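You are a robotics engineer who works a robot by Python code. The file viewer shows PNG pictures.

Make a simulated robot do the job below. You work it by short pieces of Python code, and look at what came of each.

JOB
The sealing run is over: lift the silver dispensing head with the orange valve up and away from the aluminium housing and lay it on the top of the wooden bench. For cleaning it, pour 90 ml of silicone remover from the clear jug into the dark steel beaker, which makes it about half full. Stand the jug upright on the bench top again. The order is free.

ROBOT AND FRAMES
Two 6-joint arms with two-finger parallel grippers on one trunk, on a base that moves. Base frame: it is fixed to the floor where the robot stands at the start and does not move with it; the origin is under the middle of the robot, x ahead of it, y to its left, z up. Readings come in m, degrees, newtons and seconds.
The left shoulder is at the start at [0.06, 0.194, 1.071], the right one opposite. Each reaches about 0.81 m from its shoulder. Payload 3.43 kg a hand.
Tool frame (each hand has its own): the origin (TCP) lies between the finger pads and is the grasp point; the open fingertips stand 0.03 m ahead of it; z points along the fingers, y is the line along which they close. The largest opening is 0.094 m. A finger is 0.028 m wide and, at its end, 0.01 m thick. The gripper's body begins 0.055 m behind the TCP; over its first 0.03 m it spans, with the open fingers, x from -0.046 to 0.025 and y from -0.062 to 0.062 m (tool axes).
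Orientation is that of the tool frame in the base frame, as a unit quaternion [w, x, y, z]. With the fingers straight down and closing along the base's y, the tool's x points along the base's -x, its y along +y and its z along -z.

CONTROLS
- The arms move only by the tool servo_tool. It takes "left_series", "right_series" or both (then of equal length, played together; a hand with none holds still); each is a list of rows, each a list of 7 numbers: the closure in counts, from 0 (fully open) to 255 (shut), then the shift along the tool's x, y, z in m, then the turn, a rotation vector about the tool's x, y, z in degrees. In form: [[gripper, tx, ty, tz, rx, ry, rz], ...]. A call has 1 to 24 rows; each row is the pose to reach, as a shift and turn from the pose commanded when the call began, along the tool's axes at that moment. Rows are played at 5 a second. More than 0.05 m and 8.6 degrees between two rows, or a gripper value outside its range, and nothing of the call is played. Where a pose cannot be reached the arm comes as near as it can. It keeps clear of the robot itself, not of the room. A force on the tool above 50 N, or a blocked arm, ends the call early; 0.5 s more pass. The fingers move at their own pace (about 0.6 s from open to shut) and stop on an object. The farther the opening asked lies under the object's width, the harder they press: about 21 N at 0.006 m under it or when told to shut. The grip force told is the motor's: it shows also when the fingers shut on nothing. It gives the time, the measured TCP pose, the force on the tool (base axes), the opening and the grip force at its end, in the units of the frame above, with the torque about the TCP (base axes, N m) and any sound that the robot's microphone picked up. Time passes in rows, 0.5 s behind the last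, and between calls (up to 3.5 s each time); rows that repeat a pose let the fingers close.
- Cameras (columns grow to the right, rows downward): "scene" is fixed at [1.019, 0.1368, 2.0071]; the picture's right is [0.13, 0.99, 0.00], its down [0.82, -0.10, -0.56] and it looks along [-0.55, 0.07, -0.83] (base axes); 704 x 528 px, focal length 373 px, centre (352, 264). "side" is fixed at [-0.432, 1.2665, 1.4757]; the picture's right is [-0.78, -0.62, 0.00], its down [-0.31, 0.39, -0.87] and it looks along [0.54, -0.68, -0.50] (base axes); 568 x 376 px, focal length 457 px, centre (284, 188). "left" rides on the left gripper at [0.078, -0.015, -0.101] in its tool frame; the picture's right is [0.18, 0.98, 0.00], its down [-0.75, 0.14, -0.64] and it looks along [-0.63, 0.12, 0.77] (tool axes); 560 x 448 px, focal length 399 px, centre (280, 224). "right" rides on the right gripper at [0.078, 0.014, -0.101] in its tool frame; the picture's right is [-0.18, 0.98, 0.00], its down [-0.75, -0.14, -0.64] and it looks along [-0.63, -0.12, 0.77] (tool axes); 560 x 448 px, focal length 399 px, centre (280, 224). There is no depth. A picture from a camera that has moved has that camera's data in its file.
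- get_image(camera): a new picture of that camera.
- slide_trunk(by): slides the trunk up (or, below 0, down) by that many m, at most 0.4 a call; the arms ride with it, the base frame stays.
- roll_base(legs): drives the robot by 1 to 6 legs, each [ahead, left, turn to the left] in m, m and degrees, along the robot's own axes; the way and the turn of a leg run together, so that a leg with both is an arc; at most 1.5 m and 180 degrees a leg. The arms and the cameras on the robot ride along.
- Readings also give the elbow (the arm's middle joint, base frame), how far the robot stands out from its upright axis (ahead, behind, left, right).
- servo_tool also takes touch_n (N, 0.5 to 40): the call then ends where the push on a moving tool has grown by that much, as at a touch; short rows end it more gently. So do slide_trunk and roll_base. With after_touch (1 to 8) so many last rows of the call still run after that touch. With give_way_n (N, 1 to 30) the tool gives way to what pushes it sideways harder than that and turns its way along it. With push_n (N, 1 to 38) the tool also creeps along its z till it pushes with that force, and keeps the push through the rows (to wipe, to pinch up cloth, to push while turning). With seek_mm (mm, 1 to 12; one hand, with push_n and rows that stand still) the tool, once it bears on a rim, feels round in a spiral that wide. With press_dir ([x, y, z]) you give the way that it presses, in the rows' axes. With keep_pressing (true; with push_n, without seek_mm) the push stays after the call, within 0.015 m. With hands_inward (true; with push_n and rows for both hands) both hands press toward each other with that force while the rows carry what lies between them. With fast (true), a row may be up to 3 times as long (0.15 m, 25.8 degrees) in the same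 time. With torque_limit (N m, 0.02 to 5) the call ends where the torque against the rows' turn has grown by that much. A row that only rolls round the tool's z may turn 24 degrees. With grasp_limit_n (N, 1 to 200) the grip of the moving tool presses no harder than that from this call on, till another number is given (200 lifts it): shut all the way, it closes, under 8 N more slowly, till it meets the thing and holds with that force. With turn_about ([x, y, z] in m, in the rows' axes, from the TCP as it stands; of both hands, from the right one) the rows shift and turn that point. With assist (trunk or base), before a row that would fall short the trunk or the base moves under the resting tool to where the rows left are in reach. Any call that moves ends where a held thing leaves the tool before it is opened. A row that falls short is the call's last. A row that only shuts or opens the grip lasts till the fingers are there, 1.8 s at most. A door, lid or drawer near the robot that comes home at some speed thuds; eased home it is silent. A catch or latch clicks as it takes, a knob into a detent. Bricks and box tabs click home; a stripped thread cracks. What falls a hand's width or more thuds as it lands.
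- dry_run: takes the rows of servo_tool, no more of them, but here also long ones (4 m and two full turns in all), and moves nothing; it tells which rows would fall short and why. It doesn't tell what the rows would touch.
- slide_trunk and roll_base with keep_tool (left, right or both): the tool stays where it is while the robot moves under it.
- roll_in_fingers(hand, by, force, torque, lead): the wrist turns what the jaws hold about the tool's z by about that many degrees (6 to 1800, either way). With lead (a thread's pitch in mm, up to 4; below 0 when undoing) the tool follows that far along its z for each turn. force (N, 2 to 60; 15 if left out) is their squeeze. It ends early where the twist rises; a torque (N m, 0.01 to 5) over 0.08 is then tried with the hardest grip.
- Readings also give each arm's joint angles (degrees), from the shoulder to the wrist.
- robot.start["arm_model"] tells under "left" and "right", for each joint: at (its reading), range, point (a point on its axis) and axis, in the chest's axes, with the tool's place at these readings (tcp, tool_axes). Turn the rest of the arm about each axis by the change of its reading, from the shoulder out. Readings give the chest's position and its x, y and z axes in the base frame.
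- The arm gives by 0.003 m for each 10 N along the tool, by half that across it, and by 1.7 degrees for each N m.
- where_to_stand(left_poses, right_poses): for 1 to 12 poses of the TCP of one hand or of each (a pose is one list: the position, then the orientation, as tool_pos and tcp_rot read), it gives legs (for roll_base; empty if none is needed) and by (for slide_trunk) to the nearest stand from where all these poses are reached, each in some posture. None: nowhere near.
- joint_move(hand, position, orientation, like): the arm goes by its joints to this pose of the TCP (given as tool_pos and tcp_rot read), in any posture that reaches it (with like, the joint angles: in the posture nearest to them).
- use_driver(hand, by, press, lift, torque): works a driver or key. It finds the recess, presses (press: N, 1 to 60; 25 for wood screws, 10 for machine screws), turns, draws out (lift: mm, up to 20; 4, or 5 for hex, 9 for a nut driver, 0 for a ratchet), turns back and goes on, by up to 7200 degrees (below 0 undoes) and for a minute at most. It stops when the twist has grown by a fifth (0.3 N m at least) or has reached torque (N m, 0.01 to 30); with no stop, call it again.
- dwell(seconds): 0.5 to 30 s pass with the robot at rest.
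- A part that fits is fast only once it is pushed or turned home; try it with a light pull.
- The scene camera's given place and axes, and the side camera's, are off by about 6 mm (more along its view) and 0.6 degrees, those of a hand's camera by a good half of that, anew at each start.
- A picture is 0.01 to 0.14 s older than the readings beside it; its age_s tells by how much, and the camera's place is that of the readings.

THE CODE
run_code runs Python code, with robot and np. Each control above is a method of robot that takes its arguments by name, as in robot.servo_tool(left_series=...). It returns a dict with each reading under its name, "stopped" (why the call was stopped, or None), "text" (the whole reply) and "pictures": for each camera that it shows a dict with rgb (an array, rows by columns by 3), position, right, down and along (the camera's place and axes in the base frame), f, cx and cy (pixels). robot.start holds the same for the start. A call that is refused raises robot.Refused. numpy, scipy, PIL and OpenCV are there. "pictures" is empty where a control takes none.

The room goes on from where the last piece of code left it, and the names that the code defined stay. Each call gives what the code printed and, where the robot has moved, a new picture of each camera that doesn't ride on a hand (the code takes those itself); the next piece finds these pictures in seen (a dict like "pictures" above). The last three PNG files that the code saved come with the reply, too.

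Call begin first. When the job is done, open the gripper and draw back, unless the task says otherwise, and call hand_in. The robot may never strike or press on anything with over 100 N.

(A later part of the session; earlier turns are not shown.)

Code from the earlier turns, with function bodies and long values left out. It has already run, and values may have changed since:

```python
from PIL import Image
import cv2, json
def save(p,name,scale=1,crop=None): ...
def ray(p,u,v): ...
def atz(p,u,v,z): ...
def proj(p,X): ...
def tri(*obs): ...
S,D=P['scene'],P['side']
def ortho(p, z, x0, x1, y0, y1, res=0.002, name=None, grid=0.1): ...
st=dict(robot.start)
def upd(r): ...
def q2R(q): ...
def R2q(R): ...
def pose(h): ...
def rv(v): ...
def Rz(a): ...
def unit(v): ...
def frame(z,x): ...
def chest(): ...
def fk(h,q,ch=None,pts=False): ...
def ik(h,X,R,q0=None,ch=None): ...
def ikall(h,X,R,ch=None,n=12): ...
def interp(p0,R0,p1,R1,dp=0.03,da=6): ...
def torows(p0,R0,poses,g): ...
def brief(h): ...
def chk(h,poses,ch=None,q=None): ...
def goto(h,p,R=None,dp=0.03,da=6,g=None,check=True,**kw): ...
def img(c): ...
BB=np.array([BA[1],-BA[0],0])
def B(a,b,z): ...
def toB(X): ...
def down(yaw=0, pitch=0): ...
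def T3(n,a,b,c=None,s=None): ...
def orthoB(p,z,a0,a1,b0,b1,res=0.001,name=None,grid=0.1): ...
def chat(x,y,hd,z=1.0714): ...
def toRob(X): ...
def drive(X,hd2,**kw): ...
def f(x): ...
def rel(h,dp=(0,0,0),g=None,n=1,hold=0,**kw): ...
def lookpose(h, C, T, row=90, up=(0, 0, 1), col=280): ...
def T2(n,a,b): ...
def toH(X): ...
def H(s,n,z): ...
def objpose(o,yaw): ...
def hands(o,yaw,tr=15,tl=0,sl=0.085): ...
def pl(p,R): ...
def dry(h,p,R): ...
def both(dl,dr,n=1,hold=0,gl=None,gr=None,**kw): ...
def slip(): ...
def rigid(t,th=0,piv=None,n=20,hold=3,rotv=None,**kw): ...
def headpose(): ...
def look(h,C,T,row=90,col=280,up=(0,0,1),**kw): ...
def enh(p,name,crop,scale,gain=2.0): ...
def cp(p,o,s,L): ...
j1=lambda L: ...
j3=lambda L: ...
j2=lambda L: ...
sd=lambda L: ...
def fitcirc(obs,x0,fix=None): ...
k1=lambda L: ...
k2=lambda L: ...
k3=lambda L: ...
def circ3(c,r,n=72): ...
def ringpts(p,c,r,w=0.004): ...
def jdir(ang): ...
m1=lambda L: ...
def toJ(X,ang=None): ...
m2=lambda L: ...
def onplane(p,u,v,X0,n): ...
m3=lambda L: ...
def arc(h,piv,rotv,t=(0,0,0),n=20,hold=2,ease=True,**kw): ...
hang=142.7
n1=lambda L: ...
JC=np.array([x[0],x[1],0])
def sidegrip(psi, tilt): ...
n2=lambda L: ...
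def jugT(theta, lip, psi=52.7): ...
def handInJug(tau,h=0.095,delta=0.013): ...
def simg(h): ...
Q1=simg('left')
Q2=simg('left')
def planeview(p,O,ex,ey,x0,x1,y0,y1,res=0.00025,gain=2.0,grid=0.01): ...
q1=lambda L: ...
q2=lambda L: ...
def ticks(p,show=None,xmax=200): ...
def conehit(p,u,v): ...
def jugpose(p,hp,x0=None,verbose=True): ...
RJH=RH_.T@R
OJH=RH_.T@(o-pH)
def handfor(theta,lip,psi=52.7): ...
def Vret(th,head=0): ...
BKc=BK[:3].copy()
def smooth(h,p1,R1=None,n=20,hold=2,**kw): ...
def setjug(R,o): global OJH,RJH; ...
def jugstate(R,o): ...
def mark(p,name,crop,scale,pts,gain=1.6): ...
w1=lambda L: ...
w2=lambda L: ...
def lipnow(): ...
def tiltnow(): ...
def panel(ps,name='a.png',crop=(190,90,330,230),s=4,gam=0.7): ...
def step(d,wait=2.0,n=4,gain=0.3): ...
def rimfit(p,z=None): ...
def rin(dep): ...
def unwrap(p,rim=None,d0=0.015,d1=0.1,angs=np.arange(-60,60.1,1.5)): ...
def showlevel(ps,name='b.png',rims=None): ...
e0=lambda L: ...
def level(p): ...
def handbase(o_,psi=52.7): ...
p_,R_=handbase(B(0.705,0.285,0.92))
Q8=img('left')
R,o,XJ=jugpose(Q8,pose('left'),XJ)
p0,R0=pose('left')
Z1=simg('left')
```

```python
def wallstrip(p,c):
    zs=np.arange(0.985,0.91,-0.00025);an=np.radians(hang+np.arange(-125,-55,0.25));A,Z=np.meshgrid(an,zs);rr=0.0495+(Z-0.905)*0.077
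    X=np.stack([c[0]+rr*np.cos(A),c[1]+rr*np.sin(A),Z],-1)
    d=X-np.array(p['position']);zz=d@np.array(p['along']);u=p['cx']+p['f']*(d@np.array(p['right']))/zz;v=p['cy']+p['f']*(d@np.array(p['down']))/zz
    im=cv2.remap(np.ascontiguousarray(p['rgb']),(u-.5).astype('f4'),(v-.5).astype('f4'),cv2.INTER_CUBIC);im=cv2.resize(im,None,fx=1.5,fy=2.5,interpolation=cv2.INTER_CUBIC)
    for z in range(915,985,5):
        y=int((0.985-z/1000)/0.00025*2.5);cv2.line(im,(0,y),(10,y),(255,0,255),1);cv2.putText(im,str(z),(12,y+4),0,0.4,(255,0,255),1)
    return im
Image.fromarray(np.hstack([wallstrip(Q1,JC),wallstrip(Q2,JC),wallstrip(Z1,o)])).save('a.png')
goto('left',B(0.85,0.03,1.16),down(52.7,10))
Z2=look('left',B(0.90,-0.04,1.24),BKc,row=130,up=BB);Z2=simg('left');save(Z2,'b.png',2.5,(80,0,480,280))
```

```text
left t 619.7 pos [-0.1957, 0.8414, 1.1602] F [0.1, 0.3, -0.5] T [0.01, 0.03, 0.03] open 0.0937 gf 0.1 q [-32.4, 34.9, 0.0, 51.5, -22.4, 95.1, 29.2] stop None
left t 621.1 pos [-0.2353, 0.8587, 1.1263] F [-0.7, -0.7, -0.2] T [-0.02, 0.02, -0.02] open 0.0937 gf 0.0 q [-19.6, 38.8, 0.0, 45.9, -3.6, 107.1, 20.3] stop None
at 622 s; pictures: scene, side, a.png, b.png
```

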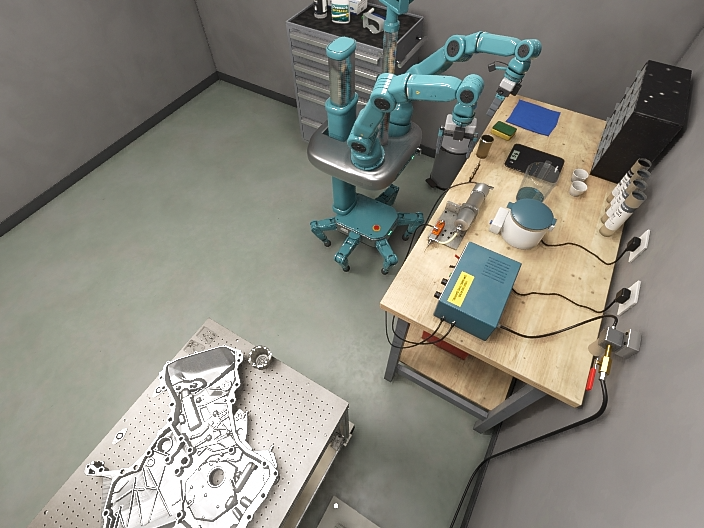

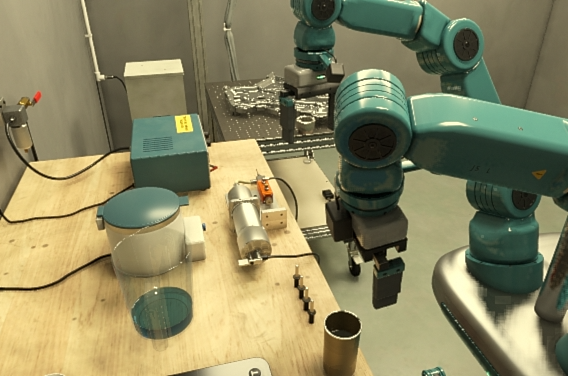

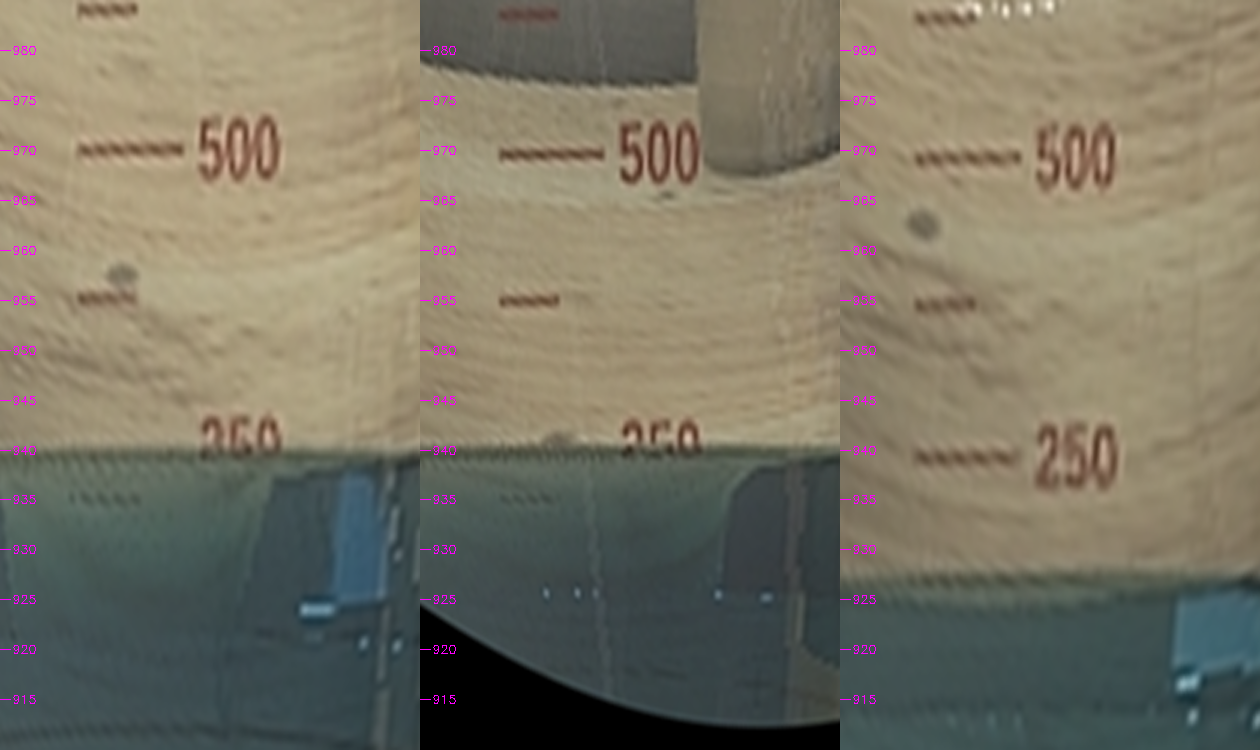

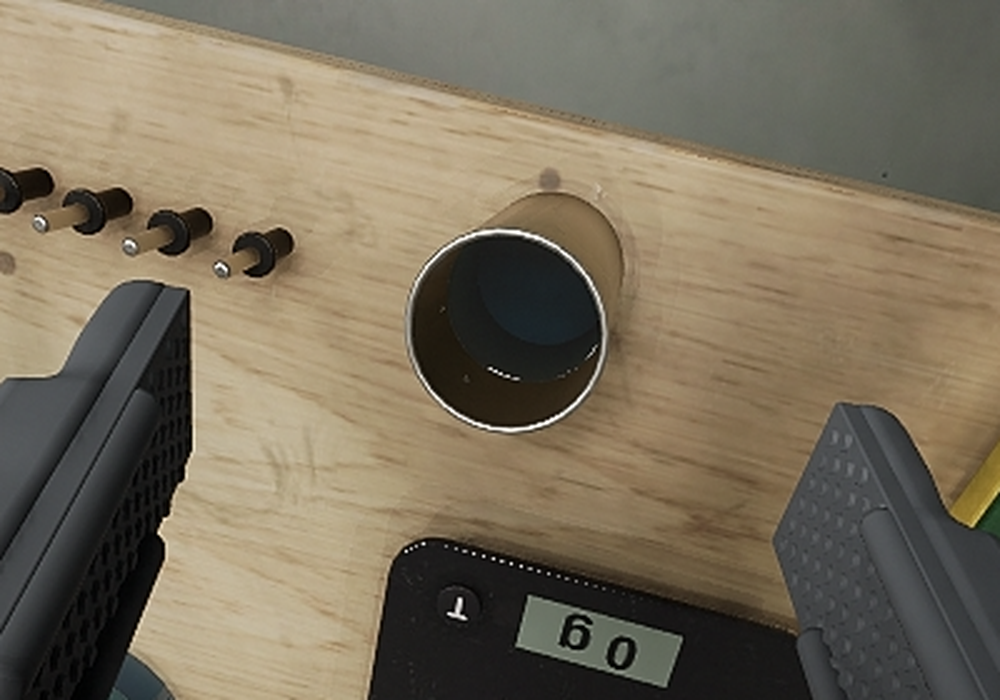

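```python
goto('left',B(1.0,-0.06,1.15),down(52.7,5))
goto('right',B(0.50,-0.05,1.16),down(35,10))
goto('right',B(0.40,0.0,1.15),down(35,12))
Z3=simg('right');save(Z3,'a.png',2)
goto('right',B(0.55,-0.08,1.15),down(52.7,0))
r=drive(B(0.80,-0.62,0),52.7)
upd(robot.dwell(seconds=2));print(st['left_opening'],st['right_opening'])
s=img('scene');Image.fromarray(np.hstack([S['rgb'][60:430,380:704],s['rgb'][60:430,380:704]])).resize((1296,740),Image.LANCZOS).save('b.png')
Image.fromarray(np.hstack([S['rgb'][310:528,60:370],s['rgb'][310:528,60:370]])).resize((1240,436),Image.LANCZOS).save('c.png')
```

```text
left t 623.2 pos [-0.3687, 0.8606, 1.1506] F [-0.2, 0.2, 0.1] T [0.01, -0.01, 0.02] open 0.0937 gf 0.0 q [-19.4, 8.0, 0.0, 83.7, -20.9, 89.9, 19.0] stop None
right t 625.7 pos [0.0351, 0.567, 1.1604] F [0.2, 0.0, 0.7] T [-0.02, 0.01, -0.02] open 0.0935 gf 0.0 q [-5.6, 5.4, 0.0, 78.5, -23.6, 88.7, 20.5] stop None
right t 627.2 pos [0.1449, 0.5433, 1.1509] F [-0.4, 0.4, 0.0] T [0.0, 0.0, 0.0] open 0.0935 gf 0.1 q [9.5, 15.8, 0.0, 59.7, -20.8, 87.9, 4.0] stop None
right t 629.5 pos [-0.0241, 0.5732, 1.1496] F [-0.4, -0.2, -0.9] T [-0.01, 0.02, 0.0] open 0.0935 gf 0.1 q [-11.9, 5.8, 0.0, 82.7, -20.2, 95.3, 10.2] stop None
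None [-0.5466, 0.2898, 53.1] [ 0.7945 -0.6222  0.    ]
0.0937 0.0935
at 635 s; pictures: scene, side, a.png, b.png, c.png
```

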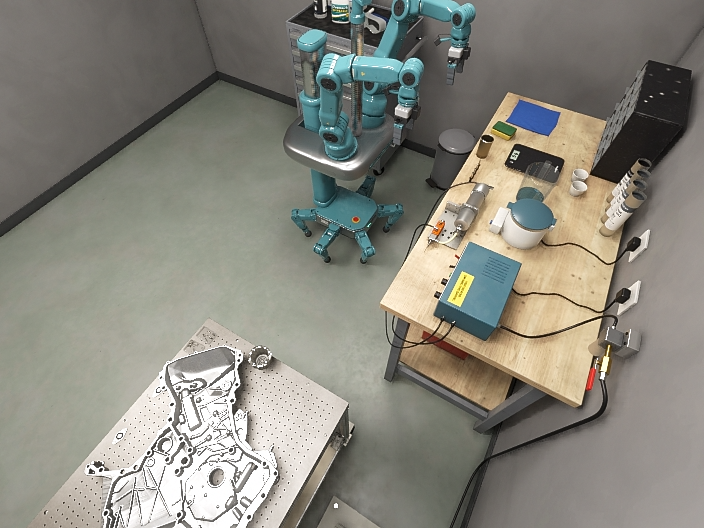

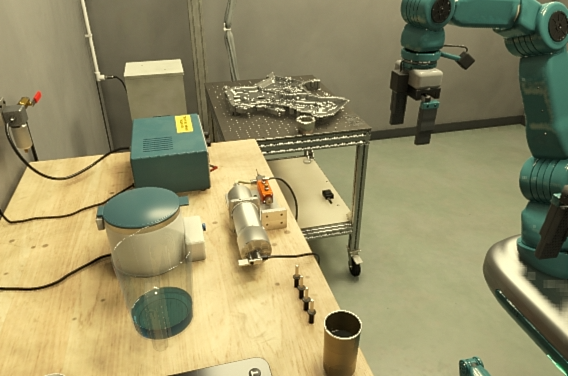

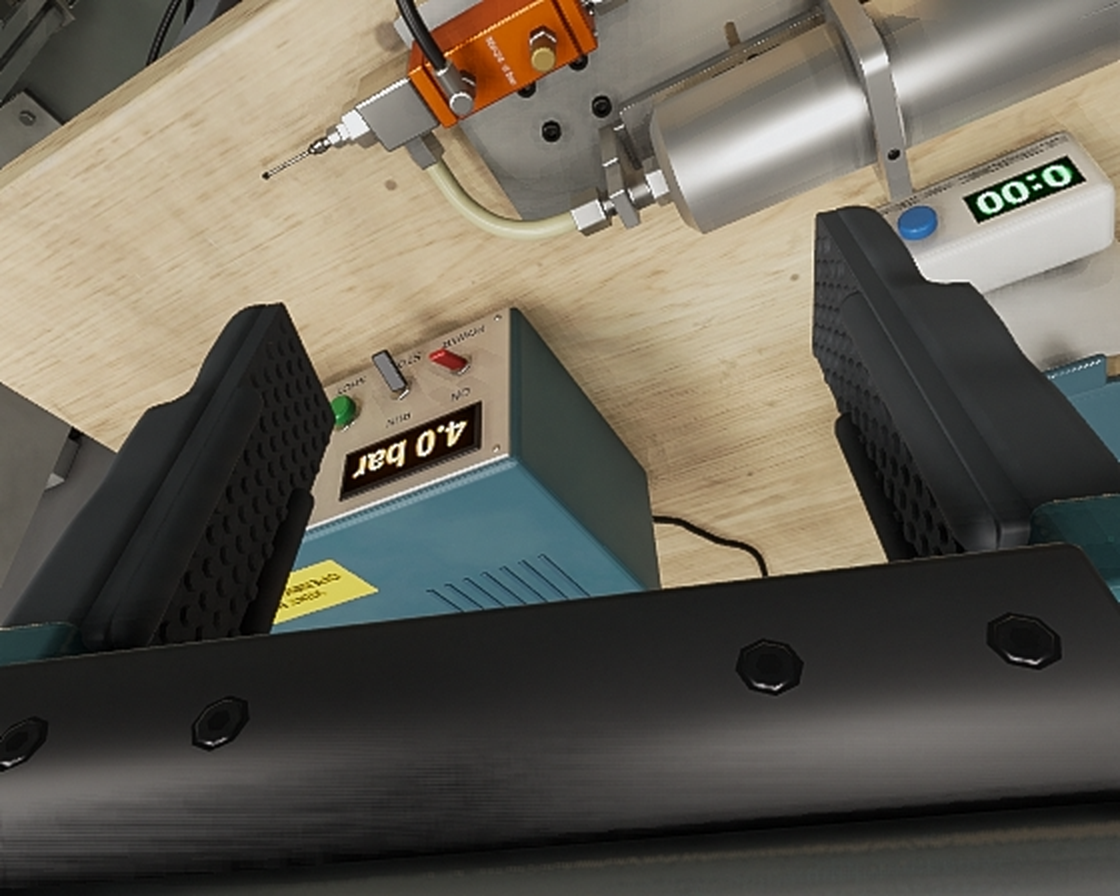

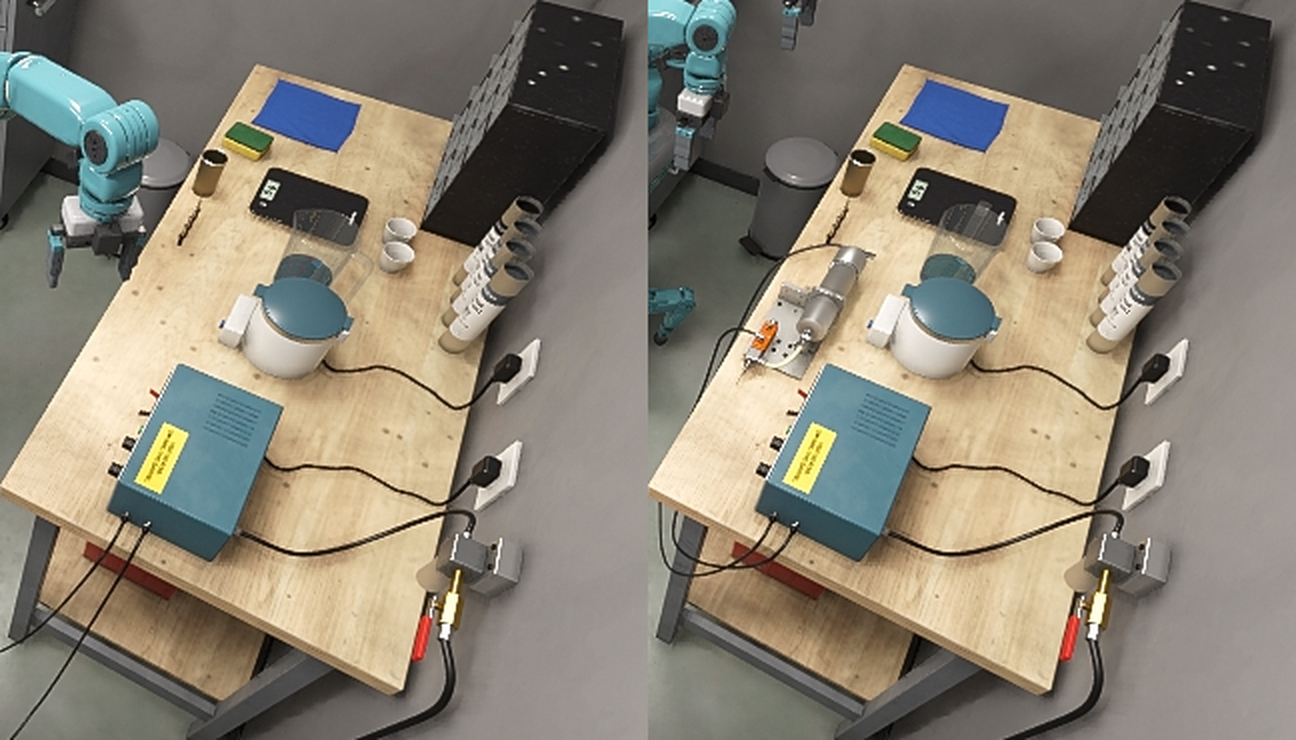

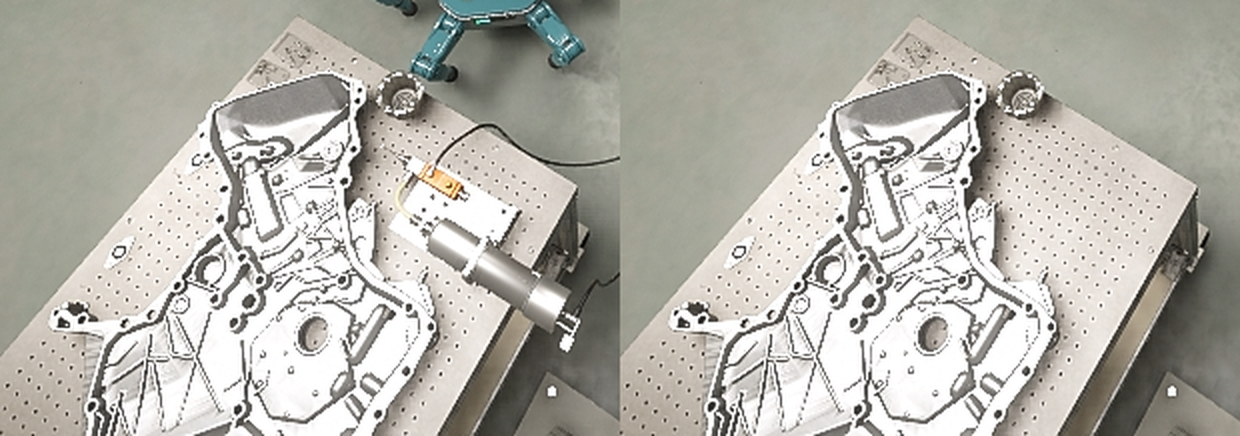

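Request:
hand_in()

```text
Handed in.
```

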